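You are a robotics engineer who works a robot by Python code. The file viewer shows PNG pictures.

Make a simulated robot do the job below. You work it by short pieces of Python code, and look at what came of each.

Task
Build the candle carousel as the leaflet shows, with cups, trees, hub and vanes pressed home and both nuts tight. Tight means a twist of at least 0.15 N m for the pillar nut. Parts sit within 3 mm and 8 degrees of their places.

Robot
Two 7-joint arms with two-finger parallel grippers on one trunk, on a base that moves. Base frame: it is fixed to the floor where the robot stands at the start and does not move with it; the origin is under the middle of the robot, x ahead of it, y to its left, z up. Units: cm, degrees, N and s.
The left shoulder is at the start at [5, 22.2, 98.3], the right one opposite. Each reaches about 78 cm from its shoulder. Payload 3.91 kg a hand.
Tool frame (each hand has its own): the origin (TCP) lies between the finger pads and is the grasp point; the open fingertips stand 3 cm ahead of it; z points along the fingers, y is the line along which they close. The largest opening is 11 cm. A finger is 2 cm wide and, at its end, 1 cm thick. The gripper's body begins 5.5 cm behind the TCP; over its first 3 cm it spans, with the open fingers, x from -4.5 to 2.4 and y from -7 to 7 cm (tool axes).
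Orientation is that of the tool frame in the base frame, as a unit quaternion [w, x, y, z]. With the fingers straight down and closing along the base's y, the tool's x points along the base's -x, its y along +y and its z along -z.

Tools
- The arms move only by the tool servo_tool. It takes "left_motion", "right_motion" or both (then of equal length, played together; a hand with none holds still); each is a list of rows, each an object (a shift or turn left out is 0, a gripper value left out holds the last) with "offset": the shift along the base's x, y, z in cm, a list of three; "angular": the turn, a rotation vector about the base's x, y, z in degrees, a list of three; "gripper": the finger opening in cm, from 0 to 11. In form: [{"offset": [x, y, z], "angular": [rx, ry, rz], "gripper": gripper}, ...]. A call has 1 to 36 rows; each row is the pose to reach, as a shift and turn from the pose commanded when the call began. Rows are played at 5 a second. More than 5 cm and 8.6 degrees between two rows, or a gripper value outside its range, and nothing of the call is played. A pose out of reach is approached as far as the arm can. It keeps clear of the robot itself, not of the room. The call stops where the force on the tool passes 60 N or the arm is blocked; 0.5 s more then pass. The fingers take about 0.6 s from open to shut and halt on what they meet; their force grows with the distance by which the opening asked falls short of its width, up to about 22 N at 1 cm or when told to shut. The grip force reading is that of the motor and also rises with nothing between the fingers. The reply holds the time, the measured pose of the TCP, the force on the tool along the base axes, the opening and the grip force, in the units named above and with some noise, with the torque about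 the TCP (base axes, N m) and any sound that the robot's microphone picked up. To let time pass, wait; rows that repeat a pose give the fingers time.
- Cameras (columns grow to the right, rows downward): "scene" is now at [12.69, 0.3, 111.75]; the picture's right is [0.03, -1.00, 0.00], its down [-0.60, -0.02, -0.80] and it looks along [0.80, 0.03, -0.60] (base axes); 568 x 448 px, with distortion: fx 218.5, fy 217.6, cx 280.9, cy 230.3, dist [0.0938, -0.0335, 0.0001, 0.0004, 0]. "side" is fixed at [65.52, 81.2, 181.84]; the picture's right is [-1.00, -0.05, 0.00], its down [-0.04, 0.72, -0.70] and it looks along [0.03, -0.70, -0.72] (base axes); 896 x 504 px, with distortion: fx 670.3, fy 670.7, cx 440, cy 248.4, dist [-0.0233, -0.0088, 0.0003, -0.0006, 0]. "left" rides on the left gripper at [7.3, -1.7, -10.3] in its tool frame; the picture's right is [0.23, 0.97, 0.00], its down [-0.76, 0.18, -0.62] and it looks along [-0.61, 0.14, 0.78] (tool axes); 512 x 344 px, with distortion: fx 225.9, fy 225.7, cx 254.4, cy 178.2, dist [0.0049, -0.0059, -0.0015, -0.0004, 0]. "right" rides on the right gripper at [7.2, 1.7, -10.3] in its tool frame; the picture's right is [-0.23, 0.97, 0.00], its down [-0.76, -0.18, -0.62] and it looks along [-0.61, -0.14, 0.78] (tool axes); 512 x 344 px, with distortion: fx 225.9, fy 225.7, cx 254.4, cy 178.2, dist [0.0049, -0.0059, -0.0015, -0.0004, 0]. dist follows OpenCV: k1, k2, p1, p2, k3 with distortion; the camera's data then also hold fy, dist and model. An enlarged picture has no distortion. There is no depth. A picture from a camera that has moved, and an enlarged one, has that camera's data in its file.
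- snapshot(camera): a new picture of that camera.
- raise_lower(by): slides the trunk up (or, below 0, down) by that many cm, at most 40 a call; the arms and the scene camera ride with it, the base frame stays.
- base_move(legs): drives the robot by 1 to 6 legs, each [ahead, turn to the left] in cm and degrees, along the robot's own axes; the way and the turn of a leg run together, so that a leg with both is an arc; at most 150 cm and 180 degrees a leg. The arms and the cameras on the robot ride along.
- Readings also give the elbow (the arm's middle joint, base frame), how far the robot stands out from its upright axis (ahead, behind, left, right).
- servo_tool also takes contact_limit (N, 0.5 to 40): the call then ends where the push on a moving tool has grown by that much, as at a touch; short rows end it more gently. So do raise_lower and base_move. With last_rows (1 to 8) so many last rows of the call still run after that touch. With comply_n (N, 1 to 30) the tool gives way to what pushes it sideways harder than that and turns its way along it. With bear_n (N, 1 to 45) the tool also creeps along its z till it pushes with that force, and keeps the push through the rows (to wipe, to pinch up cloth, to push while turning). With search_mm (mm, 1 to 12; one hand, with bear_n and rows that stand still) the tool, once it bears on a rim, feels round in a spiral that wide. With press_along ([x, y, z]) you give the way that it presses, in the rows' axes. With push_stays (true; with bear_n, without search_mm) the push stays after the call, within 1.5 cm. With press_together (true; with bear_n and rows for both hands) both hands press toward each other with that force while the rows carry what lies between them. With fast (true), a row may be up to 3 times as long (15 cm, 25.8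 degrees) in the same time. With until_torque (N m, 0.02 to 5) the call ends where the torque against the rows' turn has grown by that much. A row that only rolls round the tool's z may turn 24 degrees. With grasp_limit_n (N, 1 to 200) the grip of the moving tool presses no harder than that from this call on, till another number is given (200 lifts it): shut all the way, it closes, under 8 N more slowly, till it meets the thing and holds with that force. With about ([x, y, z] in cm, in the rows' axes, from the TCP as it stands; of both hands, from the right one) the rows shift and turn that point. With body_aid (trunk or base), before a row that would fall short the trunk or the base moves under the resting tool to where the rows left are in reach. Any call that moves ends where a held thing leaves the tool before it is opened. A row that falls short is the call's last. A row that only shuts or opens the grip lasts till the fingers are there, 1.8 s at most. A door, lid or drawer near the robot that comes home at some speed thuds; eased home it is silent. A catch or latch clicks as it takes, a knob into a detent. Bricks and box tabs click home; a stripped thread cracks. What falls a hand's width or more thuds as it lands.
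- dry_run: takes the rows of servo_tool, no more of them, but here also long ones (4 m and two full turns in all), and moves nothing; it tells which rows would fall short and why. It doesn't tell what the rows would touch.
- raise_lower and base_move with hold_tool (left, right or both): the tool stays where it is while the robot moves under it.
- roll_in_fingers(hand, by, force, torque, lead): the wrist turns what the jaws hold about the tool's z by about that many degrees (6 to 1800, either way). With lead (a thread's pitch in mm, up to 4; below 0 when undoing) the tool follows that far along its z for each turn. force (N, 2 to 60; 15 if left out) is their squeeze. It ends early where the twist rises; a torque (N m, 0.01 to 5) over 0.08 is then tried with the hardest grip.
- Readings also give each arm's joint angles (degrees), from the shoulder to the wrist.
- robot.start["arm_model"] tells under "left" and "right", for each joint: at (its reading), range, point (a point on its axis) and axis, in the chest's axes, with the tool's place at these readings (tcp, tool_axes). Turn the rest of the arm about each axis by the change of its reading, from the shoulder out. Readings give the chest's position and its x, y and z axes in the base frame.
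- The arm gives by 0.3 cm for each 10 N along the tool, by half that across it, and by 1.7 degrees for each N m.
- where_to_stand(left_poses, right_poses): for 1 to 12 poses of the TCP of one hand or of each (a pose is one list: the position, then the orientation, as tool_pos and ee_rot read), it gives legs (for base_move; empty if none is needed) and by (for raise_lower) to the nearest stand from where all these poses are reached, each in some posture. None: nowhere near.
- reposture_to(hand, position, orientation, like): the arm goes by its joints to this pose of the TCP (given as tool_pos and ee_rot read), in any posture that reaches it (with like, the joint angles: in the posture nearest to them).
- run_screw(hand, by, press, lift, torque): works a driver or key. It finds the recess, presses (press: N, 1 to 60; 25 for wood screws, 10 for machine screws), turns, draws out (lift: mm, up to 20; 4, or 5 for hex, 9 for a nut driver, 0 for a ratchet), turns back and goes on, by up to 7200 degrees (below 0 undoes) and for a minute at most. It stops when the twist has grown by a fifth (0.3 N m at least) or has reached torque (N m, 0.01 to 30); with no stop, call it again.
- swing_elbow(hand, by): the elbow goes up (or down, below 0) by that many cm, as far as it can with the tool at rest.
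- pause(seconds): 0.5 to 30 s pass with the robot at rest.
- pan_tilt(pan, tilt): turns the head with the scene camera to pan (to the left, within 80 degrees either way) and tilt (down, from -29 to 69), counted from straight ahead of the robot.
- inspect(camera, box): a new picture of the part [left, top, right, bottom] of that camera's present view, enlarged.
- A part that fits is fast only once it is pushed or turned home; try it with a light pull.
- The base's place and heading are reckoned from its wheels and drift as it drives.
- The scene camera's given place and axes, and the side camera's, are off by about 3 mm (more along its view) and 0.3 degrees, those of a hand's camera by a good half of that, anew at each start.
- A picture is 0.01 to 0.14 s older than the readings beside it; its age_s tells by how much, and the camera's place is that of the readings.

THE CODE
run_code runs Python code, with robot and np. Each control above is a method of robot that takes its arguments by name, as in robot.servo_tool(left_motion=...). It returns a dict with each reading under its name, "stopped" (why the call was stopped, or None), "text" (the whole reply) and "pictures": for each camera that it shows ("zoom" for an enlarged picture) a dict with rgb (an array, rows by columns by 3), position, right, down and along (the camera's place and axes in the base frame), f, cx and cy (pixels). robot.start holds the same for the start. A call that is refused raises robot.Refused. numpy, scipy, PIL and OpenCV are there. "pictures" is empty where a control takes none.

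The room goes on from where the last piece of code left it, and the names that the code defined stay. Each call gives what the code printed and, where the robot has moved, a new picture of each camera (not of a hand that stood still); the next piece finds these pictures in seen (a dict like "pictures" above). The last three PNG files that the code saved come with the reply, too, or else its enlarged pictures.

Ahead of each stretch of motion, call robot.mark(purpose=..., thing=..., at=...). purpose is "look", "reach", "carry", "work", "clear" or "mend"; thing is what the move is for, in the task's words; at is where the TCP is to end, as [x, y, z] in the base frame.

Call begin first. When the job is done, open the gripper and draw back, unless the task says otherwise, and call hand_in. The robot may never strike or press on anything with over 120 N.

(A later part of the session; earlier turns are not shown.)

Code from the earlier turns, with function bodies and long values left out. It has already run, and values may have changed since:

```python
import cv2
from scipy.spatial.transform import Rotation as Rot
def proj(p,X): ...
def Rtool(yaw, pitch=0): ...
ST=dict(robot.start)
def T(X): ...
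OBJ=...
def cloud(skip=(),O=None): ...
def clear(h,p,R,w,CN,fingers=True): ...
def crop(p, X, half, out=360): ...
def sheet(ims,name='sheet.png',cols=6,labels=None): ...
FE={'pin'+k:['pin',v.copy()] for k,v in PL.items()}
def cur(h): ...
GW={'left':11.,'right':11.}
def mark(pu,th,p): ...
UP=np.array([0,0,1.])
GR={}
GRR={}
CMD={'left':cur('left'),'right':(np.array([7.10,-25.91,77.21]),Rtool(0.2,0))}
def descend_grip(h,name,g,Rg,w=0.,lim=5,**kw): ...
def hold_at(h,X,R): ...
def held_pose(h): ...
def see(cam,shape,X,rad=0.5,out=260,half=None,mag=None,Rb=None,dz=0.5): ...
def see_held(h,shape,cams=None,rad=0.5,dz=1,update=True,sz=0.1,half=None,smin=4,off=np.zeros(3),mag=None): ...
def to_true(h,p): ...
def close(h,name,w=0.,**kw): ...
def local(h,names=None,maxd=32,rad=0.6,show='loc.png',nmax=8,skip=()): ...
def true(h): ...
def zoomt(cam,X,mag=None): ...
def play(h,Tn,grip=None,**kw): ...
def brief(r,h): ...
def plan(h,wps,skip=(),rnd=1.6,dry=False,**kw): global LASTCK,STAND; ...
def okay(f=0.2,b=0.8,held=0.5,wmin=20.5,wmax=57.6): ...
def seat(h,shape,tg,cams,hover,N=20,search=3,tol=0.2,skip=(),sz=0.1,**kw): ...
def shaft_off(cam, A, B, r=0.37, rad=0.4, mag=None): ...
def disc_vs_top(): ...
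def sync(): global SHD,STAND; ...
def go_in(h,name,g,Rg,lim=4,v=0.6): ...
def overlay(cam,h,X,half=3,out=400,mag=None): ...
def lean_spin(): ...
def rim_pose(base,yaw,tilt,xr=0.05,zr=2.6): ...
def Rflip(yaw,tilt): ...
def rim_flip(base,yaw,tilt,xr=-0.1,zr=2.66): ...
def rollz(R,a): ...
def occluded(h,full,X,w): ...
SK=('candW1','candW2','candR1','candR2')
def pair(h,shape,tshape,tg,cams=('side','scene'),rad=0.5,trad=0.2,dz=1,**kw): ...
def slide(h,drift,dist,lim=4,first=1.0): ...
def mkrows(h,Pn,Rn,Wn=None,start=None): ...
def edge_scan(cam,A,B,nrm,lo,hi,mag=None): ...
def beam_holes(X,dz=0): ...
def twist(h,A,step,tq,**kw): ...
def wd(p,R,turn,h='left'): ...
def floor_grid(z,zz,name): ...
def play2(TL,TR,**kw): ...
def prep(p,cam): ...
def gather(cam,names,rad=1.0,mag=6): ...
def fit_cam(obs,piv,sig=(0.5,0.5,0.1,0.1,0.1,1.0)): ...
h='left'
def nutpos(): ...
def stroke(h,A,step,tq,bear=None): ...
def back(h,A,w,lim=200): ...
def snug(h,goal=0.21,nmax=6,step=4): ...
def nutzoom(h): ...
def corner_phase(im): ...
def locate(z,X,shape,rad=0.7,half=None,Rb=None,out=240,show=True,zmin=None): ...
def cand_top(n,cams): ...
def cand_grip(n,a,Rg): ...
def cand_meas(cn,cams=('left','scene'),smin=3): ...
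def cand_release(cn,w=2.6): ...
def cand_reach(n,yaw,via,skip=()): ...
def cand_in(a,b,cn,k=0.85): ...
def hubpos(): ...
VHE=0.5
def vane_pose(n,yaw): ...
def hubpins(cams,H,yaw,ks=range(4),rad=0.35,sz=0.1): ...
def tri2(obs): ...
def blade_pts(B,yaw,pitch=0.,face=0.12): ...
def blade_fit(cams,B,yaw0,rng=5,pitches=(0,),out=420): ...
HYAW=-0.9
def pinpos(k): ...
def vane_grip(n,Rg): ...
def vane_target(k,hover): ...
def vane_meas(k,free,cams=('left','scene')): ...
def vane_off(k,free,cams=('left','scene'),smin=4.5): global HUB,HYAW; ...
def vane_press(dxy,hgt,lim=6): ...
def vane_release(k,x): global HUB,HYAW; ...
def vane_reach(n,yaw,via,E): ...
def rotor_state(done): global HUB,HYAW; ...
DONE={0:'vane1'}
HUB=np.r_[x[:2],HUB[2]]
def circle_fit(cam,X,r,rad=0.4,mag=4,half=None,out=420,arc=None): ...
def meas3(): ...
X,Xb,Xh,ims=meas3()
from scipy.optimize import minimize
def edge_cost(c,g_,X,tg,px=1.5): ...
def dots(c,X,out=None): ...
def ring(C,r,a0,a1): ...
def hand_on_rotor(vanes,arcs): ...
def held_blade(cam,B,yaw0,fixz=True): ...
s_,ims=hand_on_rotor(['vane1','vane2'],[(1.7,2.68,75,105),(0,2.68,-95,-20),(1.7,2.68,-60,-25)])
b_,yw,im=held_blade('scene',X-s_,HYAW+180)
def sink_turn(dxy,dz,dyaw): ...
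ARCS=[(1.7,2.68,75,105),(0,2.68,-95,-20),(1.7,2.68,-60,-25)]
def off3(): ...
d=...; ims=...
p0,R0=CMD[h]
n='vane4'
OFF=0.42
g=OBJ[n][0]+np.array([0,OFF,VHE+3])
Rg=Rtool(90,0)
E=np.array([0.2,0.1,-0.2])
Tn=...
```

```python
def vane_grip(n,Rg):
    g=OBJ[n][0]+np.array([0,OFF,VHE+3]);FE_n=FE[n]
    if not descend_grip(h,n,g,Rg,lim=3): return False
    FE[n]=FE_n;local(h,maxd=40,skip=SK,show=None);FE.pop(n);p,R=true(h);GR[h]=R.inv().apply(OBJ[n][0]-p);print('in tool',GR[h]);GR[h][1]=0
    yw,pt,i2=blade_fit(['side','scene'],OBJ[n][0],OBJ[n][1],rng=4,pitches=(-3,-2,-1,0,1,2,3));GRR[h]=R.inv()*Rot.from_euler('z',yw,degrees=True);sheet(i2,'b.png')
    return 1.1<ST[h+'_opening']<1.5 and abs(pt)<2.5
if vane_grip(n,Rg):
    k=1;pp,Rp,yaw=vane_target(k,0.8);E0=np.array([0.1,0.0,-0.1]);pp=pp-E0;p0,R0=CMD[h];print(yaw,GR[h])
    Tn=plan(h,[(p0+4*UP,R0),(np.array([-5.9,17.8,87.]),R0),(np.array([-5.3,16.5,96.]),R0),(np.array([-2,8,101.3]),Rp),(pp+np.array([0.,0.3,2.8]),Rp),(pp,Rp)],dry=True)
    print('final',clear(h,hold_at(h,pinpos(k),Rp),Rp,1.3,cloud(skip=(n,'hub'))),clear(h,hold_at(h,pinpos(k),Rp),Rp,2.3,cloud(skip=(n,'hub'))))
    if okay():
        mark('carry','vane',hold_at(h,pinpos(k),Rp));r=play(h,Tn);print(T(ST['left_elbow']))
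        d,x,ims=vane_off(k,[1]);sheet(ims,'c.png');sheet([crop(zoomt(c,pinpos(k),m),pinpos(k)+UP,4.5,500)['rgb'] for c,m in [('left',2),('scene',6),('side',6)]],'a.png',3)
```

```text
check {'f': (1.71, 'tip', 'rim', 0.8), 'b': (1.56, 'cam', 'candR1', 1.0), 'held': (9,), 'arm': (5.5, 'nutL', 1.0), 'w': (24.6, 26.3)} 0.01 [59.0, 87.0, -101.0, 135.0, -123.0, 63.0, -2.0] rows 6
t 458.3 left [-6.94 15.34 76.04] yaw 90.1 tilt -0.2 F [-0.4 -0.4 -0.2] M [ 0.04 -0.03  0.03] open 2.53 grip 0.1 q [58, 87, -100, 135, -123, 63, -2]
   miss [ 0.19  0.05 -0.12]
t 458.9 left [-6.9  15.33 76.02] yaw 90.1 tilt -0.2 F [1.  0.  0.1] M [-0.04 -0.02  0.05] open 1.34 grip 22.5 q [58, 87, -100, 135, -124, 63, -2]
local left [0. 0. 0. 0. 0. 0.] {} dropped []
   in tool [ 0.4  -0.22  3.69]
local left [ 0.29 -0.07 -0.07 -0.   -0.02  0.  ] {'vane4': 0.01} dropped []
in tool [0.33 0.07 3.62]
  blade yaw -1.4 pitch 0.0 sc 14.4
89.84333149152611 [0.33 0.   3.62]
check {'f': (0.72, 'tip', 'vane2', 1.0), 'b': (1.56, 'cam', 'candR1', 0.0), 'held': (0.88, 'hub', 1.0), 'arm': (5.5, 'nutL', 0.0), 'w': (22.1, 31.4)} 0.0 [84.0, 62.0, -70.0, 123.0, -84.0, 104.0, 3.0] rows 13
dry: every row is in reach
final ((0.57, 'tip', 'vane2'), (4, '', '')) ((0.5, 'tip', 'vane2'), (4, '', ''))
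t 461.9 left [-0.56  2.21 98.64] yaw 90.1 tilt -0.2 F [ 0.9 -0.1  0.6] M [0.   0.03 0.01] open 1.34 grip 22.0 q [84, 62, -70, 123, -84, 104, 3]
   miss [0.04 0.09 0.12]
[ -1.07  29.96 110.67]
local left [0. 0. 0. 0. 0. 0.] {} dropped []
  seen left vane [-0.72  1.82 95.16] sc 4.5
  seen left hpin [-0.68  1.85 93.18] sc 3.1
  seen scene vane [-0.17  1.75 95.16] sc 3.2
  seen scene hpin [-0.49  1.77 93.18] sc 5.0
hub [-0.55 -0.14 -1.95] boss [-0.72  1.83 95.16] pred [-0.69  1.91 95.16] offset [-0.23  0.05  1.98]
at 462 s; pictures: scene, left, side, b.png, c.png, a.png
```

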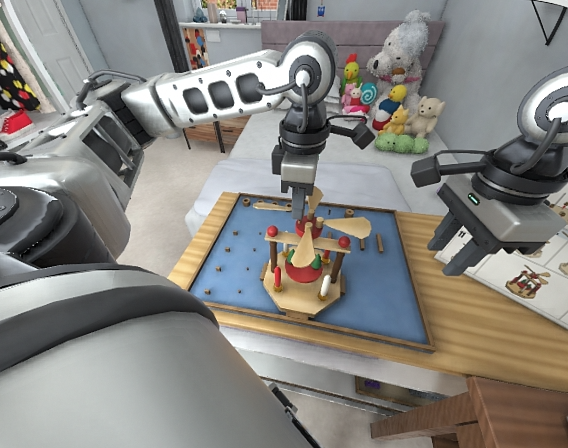

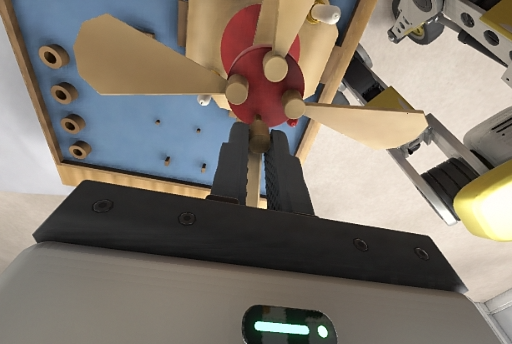

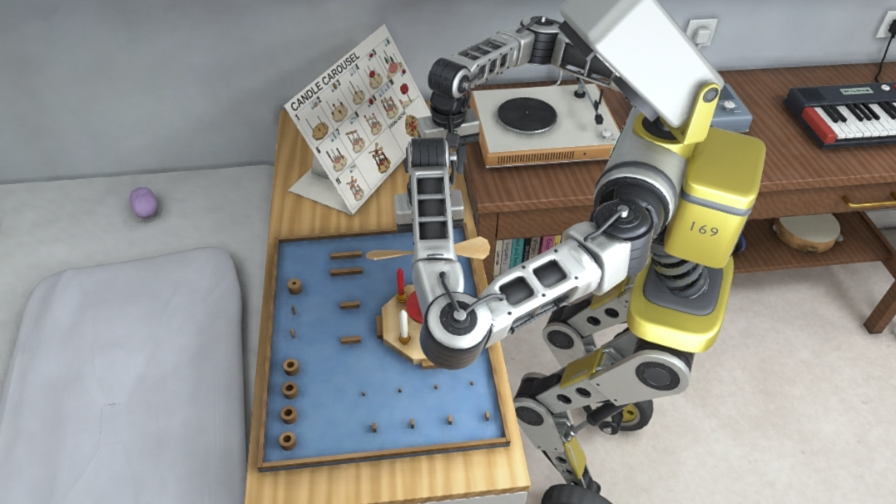

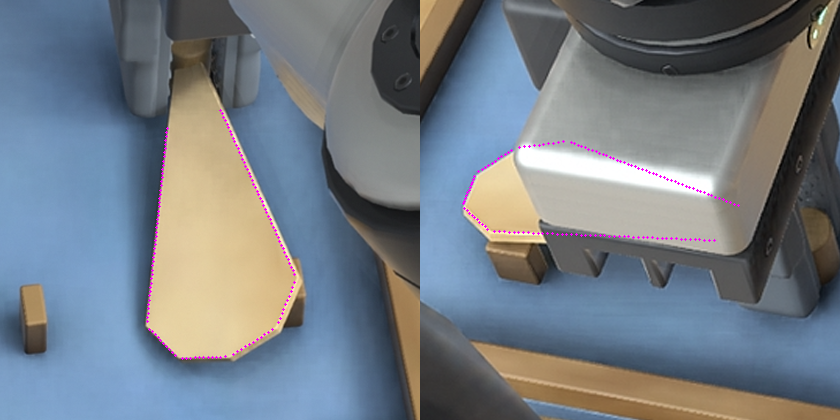

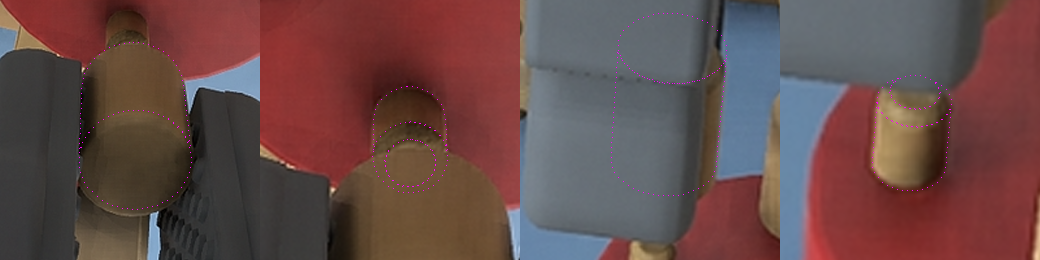

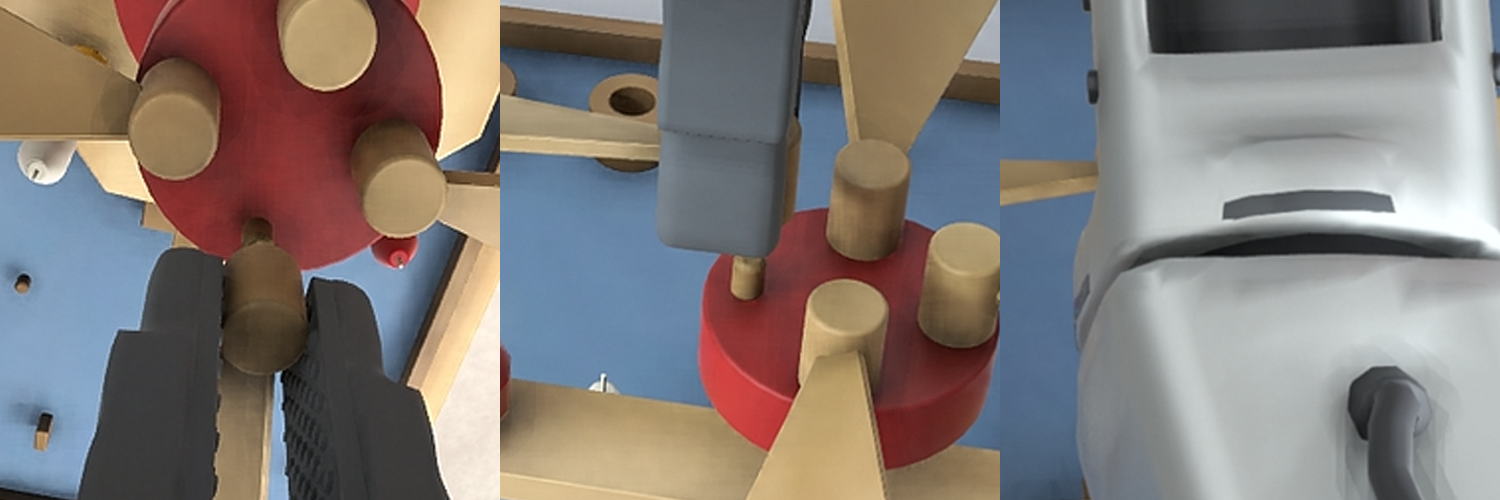

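```python
for vn in ['vane1','vane2','vane3']: FE['p'+vn]=('vane',OBJ[vn][0].copy())
def off4():
    local(h,names=['pvane1','pvane2','pvane3'],maxd=40,show=None);X,Rb=held_pose(h)
    s_,ims=hand_on_rotor(['vane1','vane2','vane3'],[(1.7,2.68,20,70),(1.7,2.68,110,160),(0,2.68,-70,-20)])
    Xv,o=see(h,'vane',X,0.35,dz=1);Xt,im=circle_fit(h,X+1.86*UP,0.66,rad=0.3,mag=5)
    b_,yw,im2=held_blade('scene',X-s_,HYAW)
    pin=pinpos(1);print('pred',X-s_-pin,'fit',Xv-s_-pin,'top',Xt-1.86*UP-s_-pin,'scene',b_-pin,'yaw off',yw-HYAW)
    return np.mean([X,Xv,Xt-1.86*UP],0)-s_-pin,ims+[o['im'],im,im2]
d,ims=off4();print(d);sheet(ims,'a.png',4)
```

```text
local left [ 0.17  0.02 -0.26  0.01 -0.03  0.03] {'pvane2': 0.03, 'pvane1': 0.03, 'pvane3': 0.02} dropped []
Traceback (most recent call last):
  File "code166", line 4, in off4
    s_,ims=hand_on_rotor(['vane1','vane2','vane3'],[(1.7,2.68,20,70),(1.7,2.68,110,160),(0,2.68,-70,-20)])
           ~~~~~~~~~~~~~^^^^^^^^^^^^^^^^^^^^^^^^^^^^^^^^^^^^^^^^^^^^^^^^^^^^^^^^^^^^^^^^^^^^^^^^^^^^^^^^^^
  File "code162", line 15, in hand_on_rotor
    B,yw=OBJ[vn];M=B+Rot.from_euler('z',yw,degrees=True).apply([0,5.5,1.2]);items.append((crop(zoomt(h,M,2.2),M,5.2,450),)+blade_pts(B,yw))
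                                                                                               ~~~~~^^^^^^^^^
  File "code49", line 33, in zoomt
    z=zoomat(cam,X-ERR[cam],mag=mag or 4);p,R=tcp_from(z);z=dict(z);z['position']=p+ERR[cam]+ERR_R[cam].apply(z['position']-p)
                                              ~~~~~~~~^^^
  File "code45", line 8, in tcp_from
    R=Rot.from_matrix(pc['R0'])*CT[pc['cam']][1].inv();return pc['pos0']-R.apply(CT[pc['cam']][0]),R
                      ~~^^^^^^
TypeError: 'NoneType' object is not subscriptable
at 462 s; pictures: 2752_zoom.png, 2755_zoom.png, 2757_zoom.png
```

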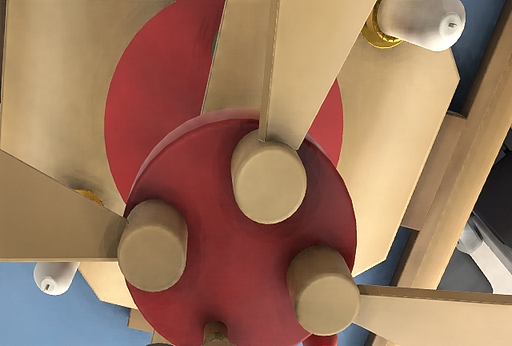

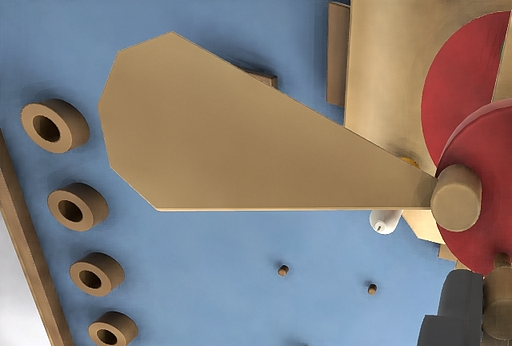

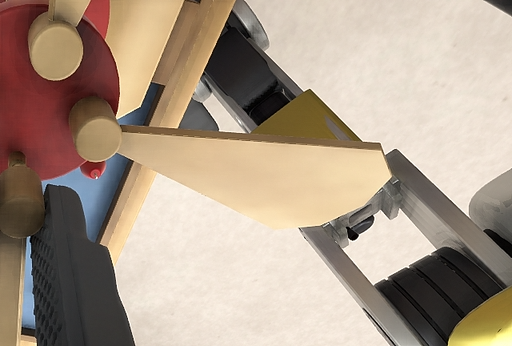

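```python
def off4():
    local(h,names=['pvane1','pvane2','pvane3'],maxd=40,show=None);X,Rb=held_pose(h)
    s_,ims=hand_on_rotor(['vane1','vane2'],[(1.7,2.68,20,70),(1.7,2.68,110,160),(0,2.68,-70,-20)])
    Xv,o=see(h,'vane',X,0.35,dz=1);Xt,im=circle_fit(h,X+1.86*UP,0.66,rad=0.3,mag=5)
    b_,yw,im2=held_blade('scene',X-s_,HYAW)
    pin=pinpos(1);print('pred',X-s_-pin,'fit',Xv-s_-pin,'top',Xt-1.86*UP-s_-pin,'scene',b_-pin,'yaw off',yw-HYAW)
    return np.mean([X,Xv,Xt-1.86*UP],0)-s_-pin,ims+[o['im'],im,im2]
d,ims=off4();print(d);sheet(ims,'a.png',3)
```

```text
local left [ 0.17  0.02 -0.26  0.01 -0.03  0.03] {'pvane2': 0.03, 'pvane1': 0.03, 'pvane3': 0.02} dropped []
  rotor seen shifted by [ 0.03 -0.02 -0.03] sc 24.3 vs 6.0
  seen left vane [-0.53  1.85 94.9 ] sc 4.4
  circle left [-0.57  1.98 96.76] sc 5.4 vs 3.1
  held blade scene [-0.15  1.85 94.94] yaw -0.6 sc 9.1
pred [-0.05  0.17  1.76] fit [-0.06  0.08  1.76] top [-0.11  0.21  1.76] scene [0.35 0.07 1.76] yaw off 1.0
[-0.07  0.15  1.76]
at 462 s; pictures: a.png
```

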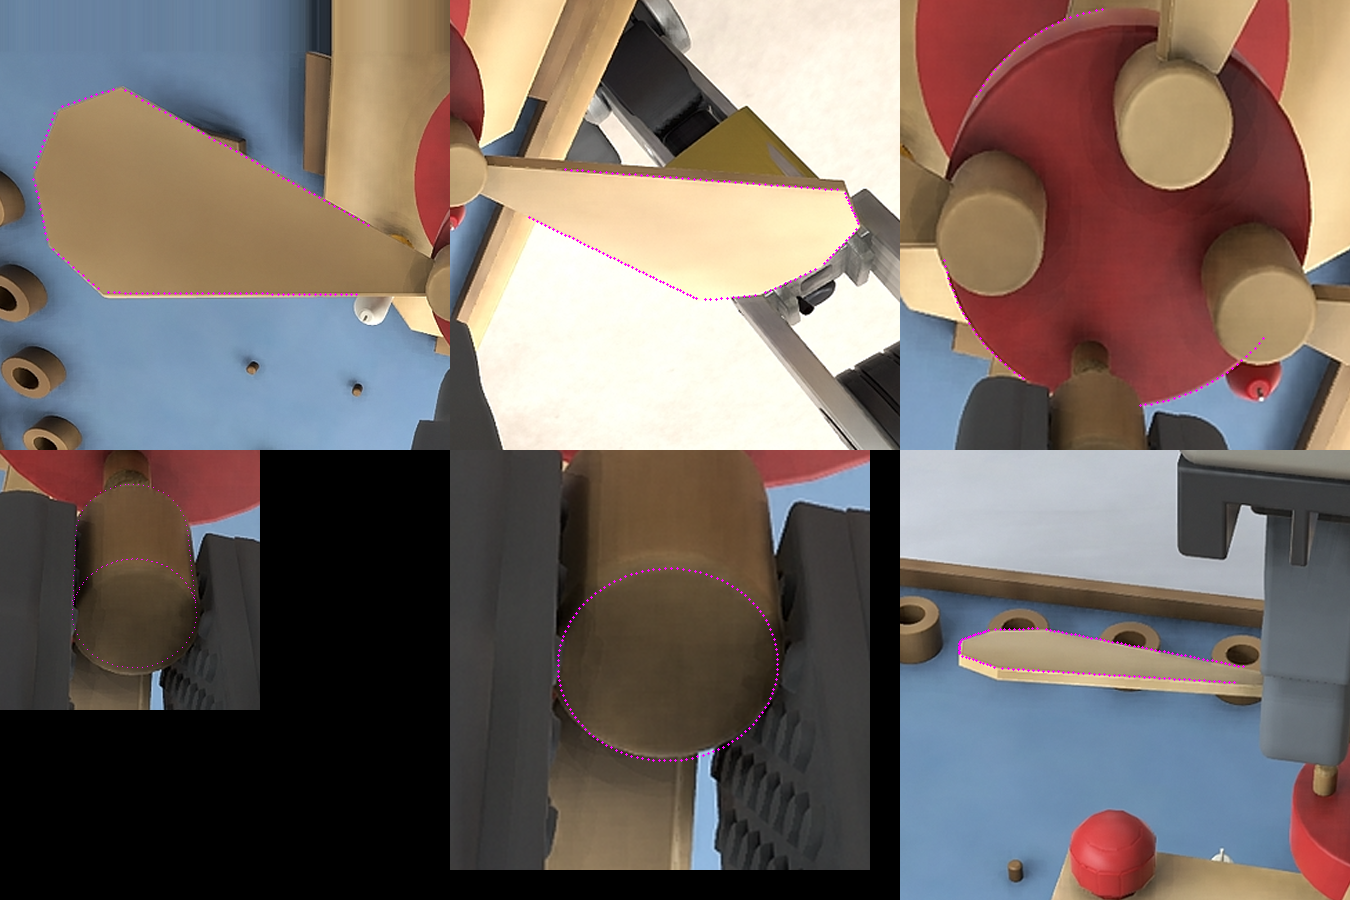

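```python
GR[h]=np.array([0.45,0,3.33])
r=sink_turn([0.06,-0.03],0.88,-0.8)
d,ims=off4();print(d)
if np.linalg.norm(d[:2])<0.11:
    r=vane_press(-d[:2]*0.6,d[2]);d,i2=off4();ims+=i2;print(d)
sheet(ims,'a.png',6)
```

```text
t 462.6 left [-0.47  2.14 97.84] yaw 89.2 tilt -0.2 F [ 0.3 -0.6 -0.2] M [ 0.01  0.03 -0.01] open 1.34 grip 22.0 q [83, 62, -70, 124, -85, 103, 2]
   miss [0.07 0.06 0.2 ]
local left [ 0.21 -0.03 -0.17  0.   -0.03  0.04] {'pvane2': 0.03, 'pvane1': 0.01, 'pvane3': 0.01} dropped []
  rotor seen shifted by [ 0.02  0.02 -0.09] sc 22.0 vs 5.5
  seen left vane [-0.51  1.76 94.25] sc 5.0
  circle left [-0.53  1.79 96.11] sc 5.1 vs 3.1
  held blade scene [-0.58  1.71 94.35] yaw -2.1 sc 9.0
pred [-0.03  0.02  1.17] fit [-0.03 -0.04  1.17] top [-0.05 -0.02  1.17] scene [-0.08 -0.08  1.17] yaw off -0.5
[-0.04 -0.01  1.17]
t 465.3 left [-0.37  2.22 96.44] yaw 89.3 tilt 0.2 F [-0.8  0.1  0.2] M [ 0.03 -0.02 -0.01] open 1.34 grip 22.1 q [81, 62, -71, 124, -87, 102, 2]
   >> heard: snap | stopped in row 11 (left hand): the force on the tool changed by as much as was asked; the commanded pose now lies on the row's line, as far along as the tool got
   miss [0.15 0.12 0.6 ]
local left [ 0.14 -0.17 -0.18 -0.   -0.02  0.01] {'pvane2': 0.02, 'pvane1': 0.01, 'pvane3': 0.01} dropped []
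  rotor seen shifted by [ 0.   -0.01 -0.07] sc 19.2 vs 5.1
  seen left vane [-0.5   1.78 93.04] sc 5.3
  circle left [-0.48  1.8  94.9 ] sc 5.3 vs 3.0
  held blade scene [-0.46  1.8  93.11] yaw -2.6 sc 7.5
pred [-0.01  0.06 -0.07] fit [-0.01  0.01 -0.07] top [ 0.01  0.02 -0.07] scene [ 0.04  0.01 -0.07] yaw off -1.0
[ 0.    0.03 -0.07]
at 465 s; pictures: scene, left, side
```

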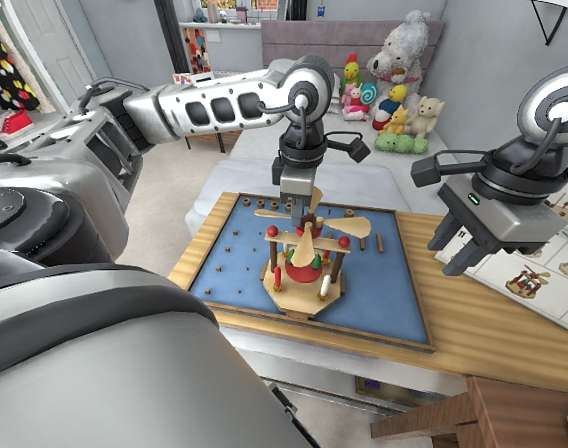

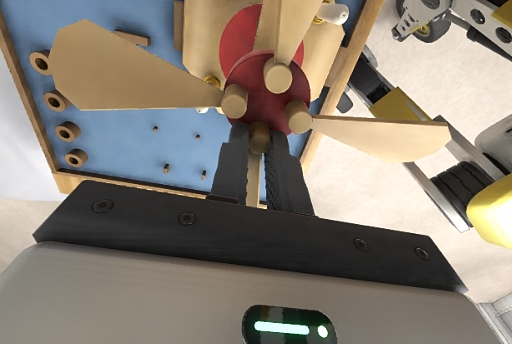

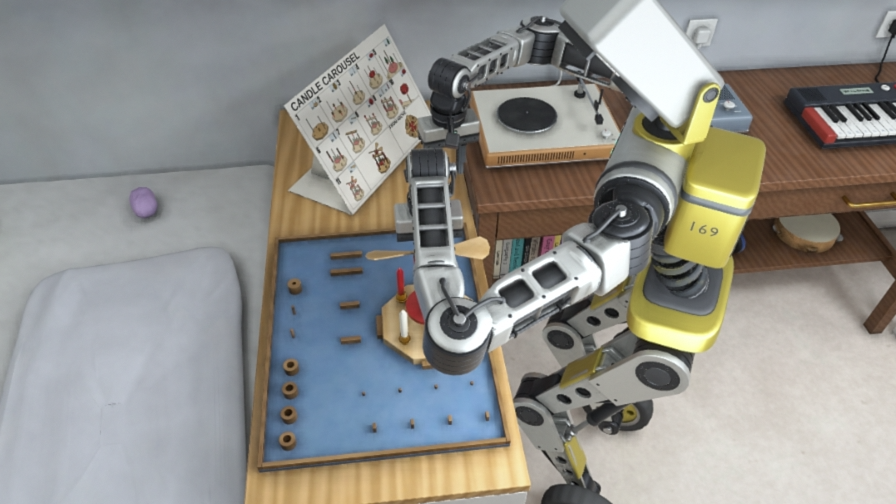

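```python
DONE[1]='vane4'
vane_release(1,np.r_[HUB[:2],HYAW]);p0,R0=CMD[h]
end=np.array([-9,29,103.]);mark('clear','carousel',end)
Tn=plan(h,[(p0+np.array([0,0,5.0]),R0,2.3),(np.array([-2.5,12,104.]),R0,3.5),(end,Rtool(110,0),6.0)],dry=True)
if okay():
    r=play(h,Tn);print(T(ST['left_elbow']))
    rotor_state(DONE)
    c0=np.array([-0.5,0,86.]);sheet([crop(zoomt(c,c0,m),c0,16,800)['rgb'] for c,m in [('scene',2.6),('side',2.6)]],'b.png')
```

```text
vane yaw vs radial -0.6
t 465.9 left [-0.46  2.13 96.6 ] yaw 89.3 tilt 0.2 F [ 0.6 -0.2  0.3] M [-0.01  0.04  0.  ] open 2.33 grip 0.1 q [82, 62, -71, 124, -87, 102, 2]
check {'f': (0.26, 'tip', 'hub', 0.0), 'b': (4, '', '', 0.0), 'held': (9,), 'arm': (9,), 'w': (24.3, 31.7)} 0.0 [94.0, 128.0, -64.0, 138.0, -69.0, 111.0, -25.0] rows 12
dry: every row is in reach
t 468.8 left [ -9.07  28.79 103.11] yaw 109.7 tilt -0.2 F [-0.2  0.2 -0.2] M [ 0.01  0.01 -0.01] open 5.93 grip 0.0 q [81, 133, -58, 138, -66, 101, -29]
   miss [-0.07 -0.21  0.11]
[-31.52  45.78 115.72]
  seen scene vane [ 1.36 -0.08 93.18] sc 8.3
  seen side vane [ 1.51 -0.02 93.18] sc 8.3
  seen scene vane [-2.41  0.03 93.18] sc 9.0
  seen side vane [-2.28 -0.01 93.18] sc 7.8
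  seen scene vane [-0.58 -1.91 93.18] sc 8.7
  seen side vane [-0.45 -1.88 93.18] sc 7.3
  seen scene vane [-0.46  1.88 93.18] sc 8.8
  seen side vane [-0.35  1.92 93.18] sc 8.1
rotor centre [-0.42 -0.03 93.12] angles [-1.7 -1.5 -1.2 -1.7] z [93.09 93.12 93.14 93.11]
  blade yaw -91.7 pitch -1.0 sc 15.4
   vane1 off radial -0.2
  blade yaw 88.5 pitch 0.0 sc 17.1
   vane2 off radial 0.0
  blade yaw 177.9 pitch 0.0 sc 15.7
   vane3 off radial -0.6
  blade yaw -2.9 pitch 0.0 sc 14.2
   vane4 off radial -1.4
at 469 s; pictures: scene, left, side, b.png
```

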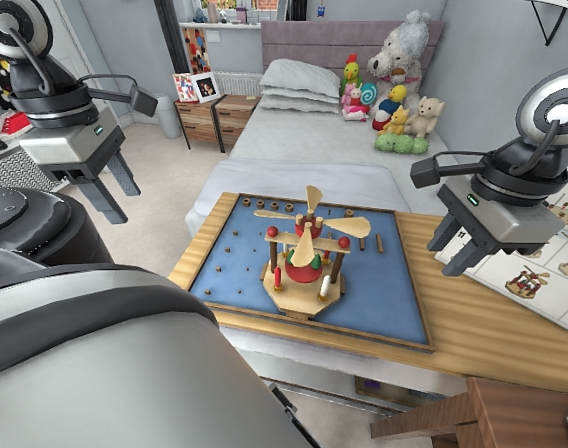

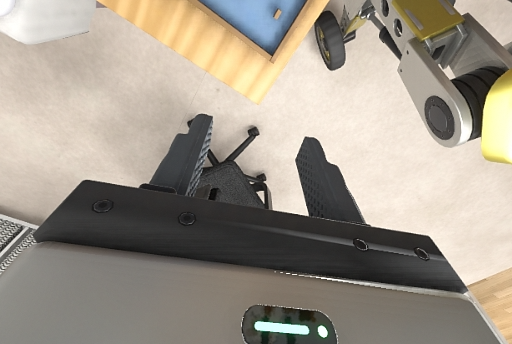

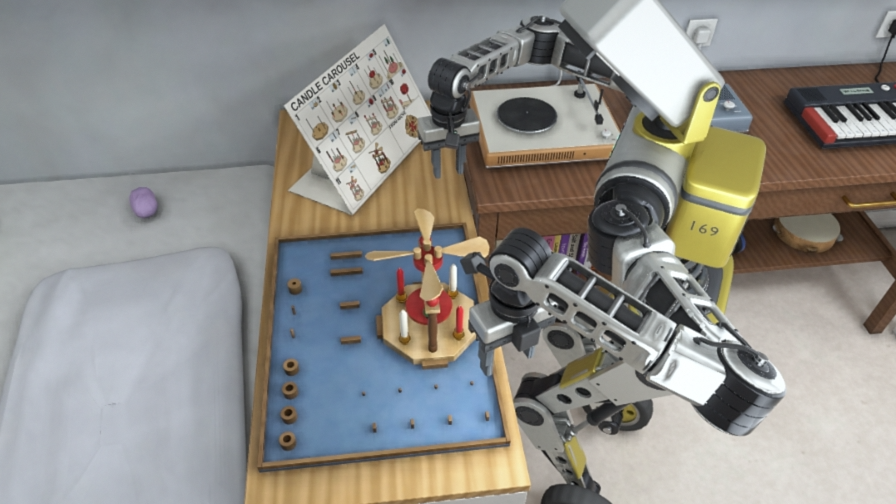

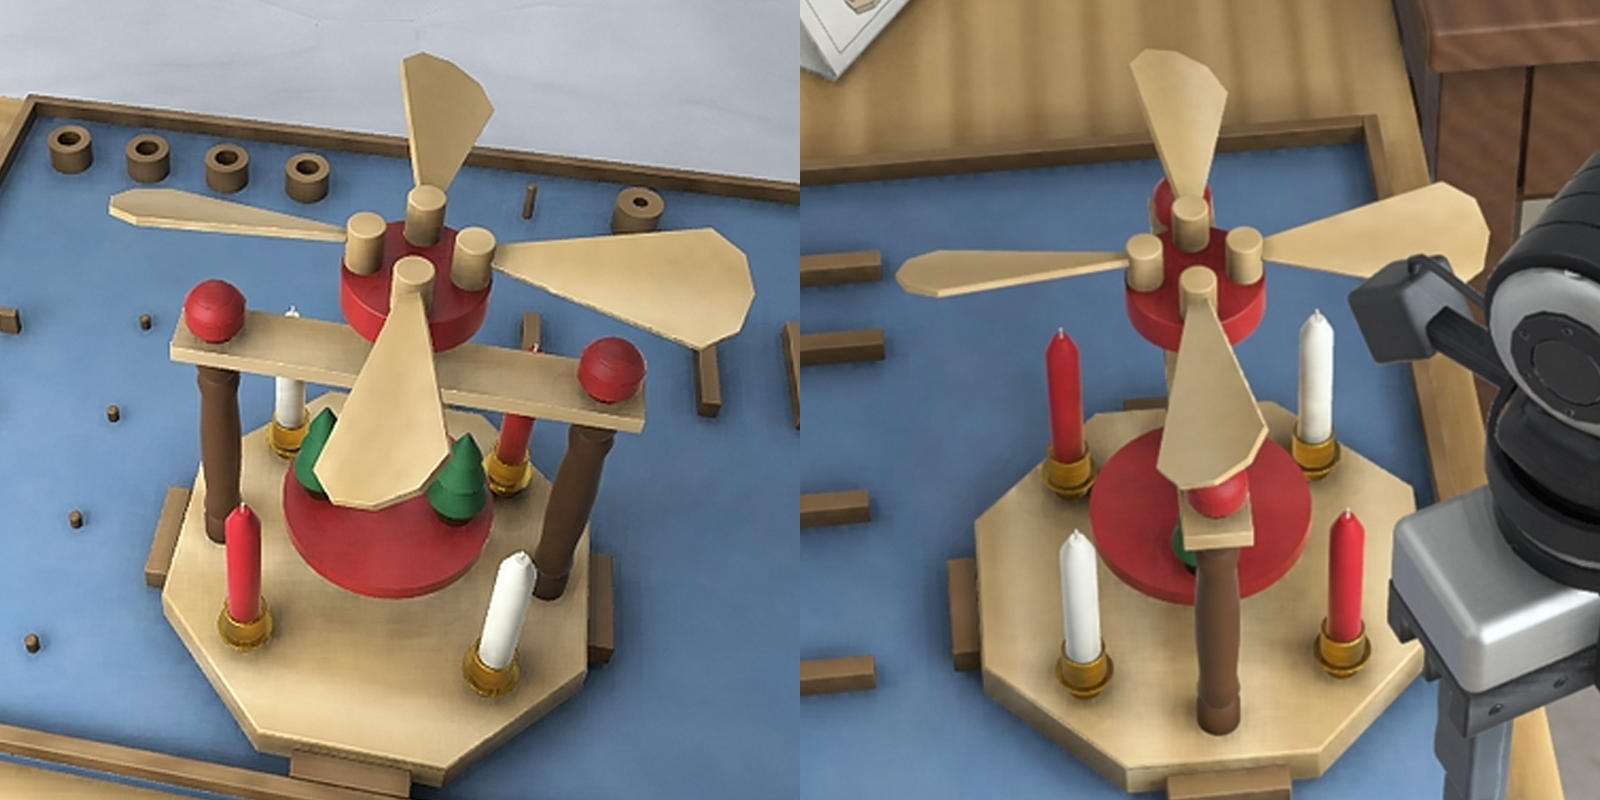

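```python
ims=[]
for n in SK:
    X=OBJ[n][0];Xn,o=see('side',[(0.68,6.6),(0.68,7.7),(0.25,8.6)],X,0.5,dz=7.6,half=1.8);print(n,(Xn-X).round(2))
    ims.append(crop(zoomt('side',X+4*UP,6),X+3.5*UP,4.8,380)['rgb'])
tp=[see('scene','tree',OBJ[n][0],0.6,dz=2.5)[0] for n in ['treeL','treeR']];d=tp[0]-tp[1];print('trees',np.degrees(np.arctan2(d[1],d[0]))-90,'hub',HYAW)
for n in ['nutL','nutR']:
    print(n,see('scene','nut',FE[n][1],0.35,dz=1)[0]-FE[n][1]);ims.append(crop(zoomt('scene',FE[n][1],6),FE[n][1],2.6,380)['rgb'])
for c in ['scene','side']: ims.append(crop(zoomt(c,HUB+1.7*UP,6),HUB+1.7*UP,3.6,380)['rgb'])
sheet(ims,'a.png',4);print(ST['left_opening'],ST['right_opening'],cur('left')[0],cur('right')[0])
```

```text
seen side  [ 4.89  5.13 75.75] sc 5.6
candW1 [ 0.13 -0.05  0.  ]
  seen side  [-5.99 -5.37 75.75] sc 5.5
candW2 [ 0.02 -0.08  0.  ]
  seen side  [-5.79  5.28 75.75] sc 5.7
candR1 [ 0.08 -0.04  0.  ]
  seen side  [ 4.69 -5.56 75.75] sc 4.8
candR2 [ 0.06 -0.14  0.  ]
  seen scene tree [-0.37  2.9  79.42] sc 4.8
  seen scene tree [-0.56 -2.91 79.23] sc 7.0
trees -1.8788911305984897 hub -1.516914653948767
  seen scene nut [-0.39  7.47 88.51] sc 6.2
nutL [-0.02  0.01  0.  ]
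  seen scene nut [-0.7 -7.6 88.5] sc 5.7
nutR [-0.04  0.01  0.  ]
5.93 3.62 [ -9.07  28.79 103.11] [ -6.88 -20.9   98.13]
at 469 s; pictures: a.png
```

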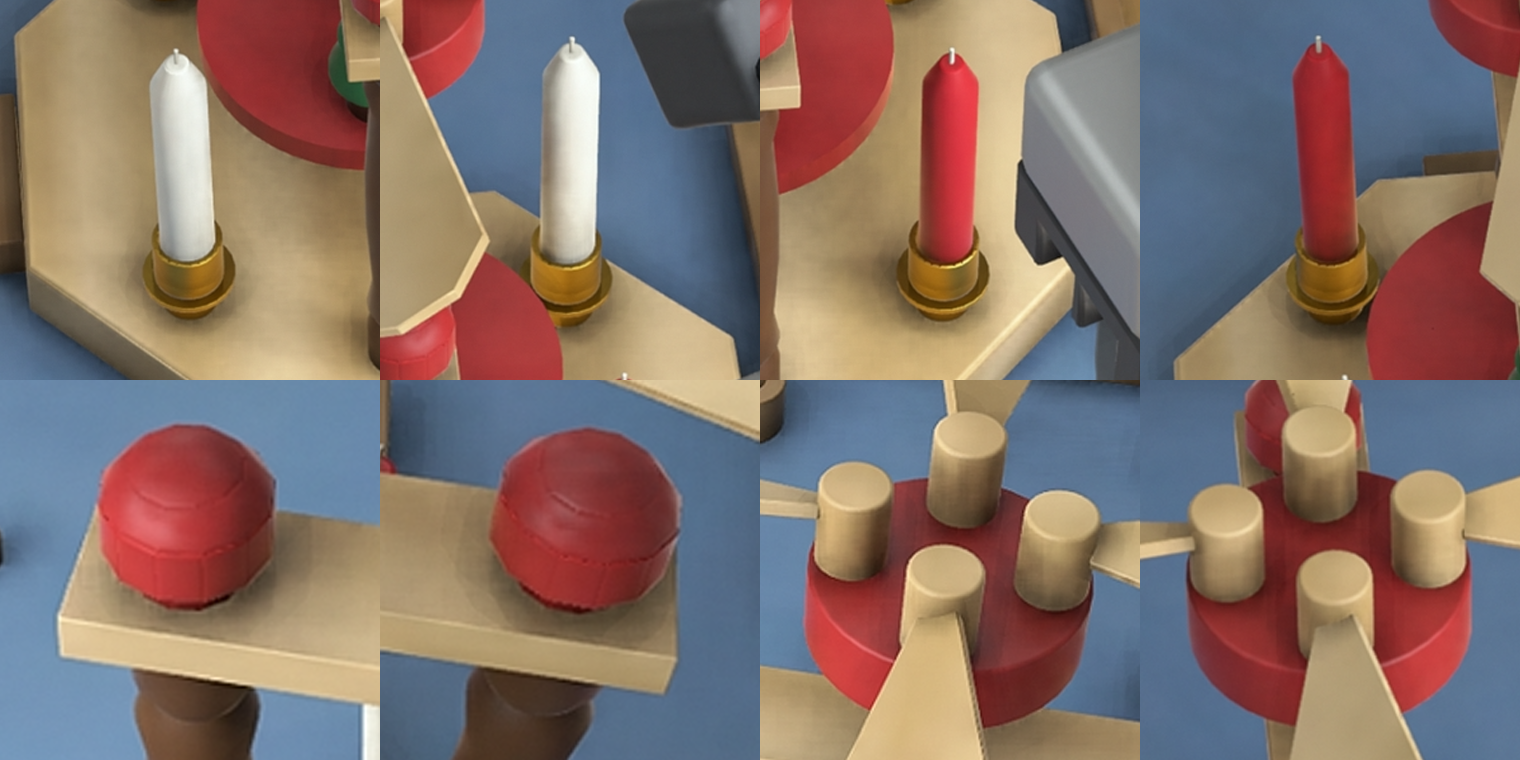

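Request:
hand_in()

```text
Handed in.
```

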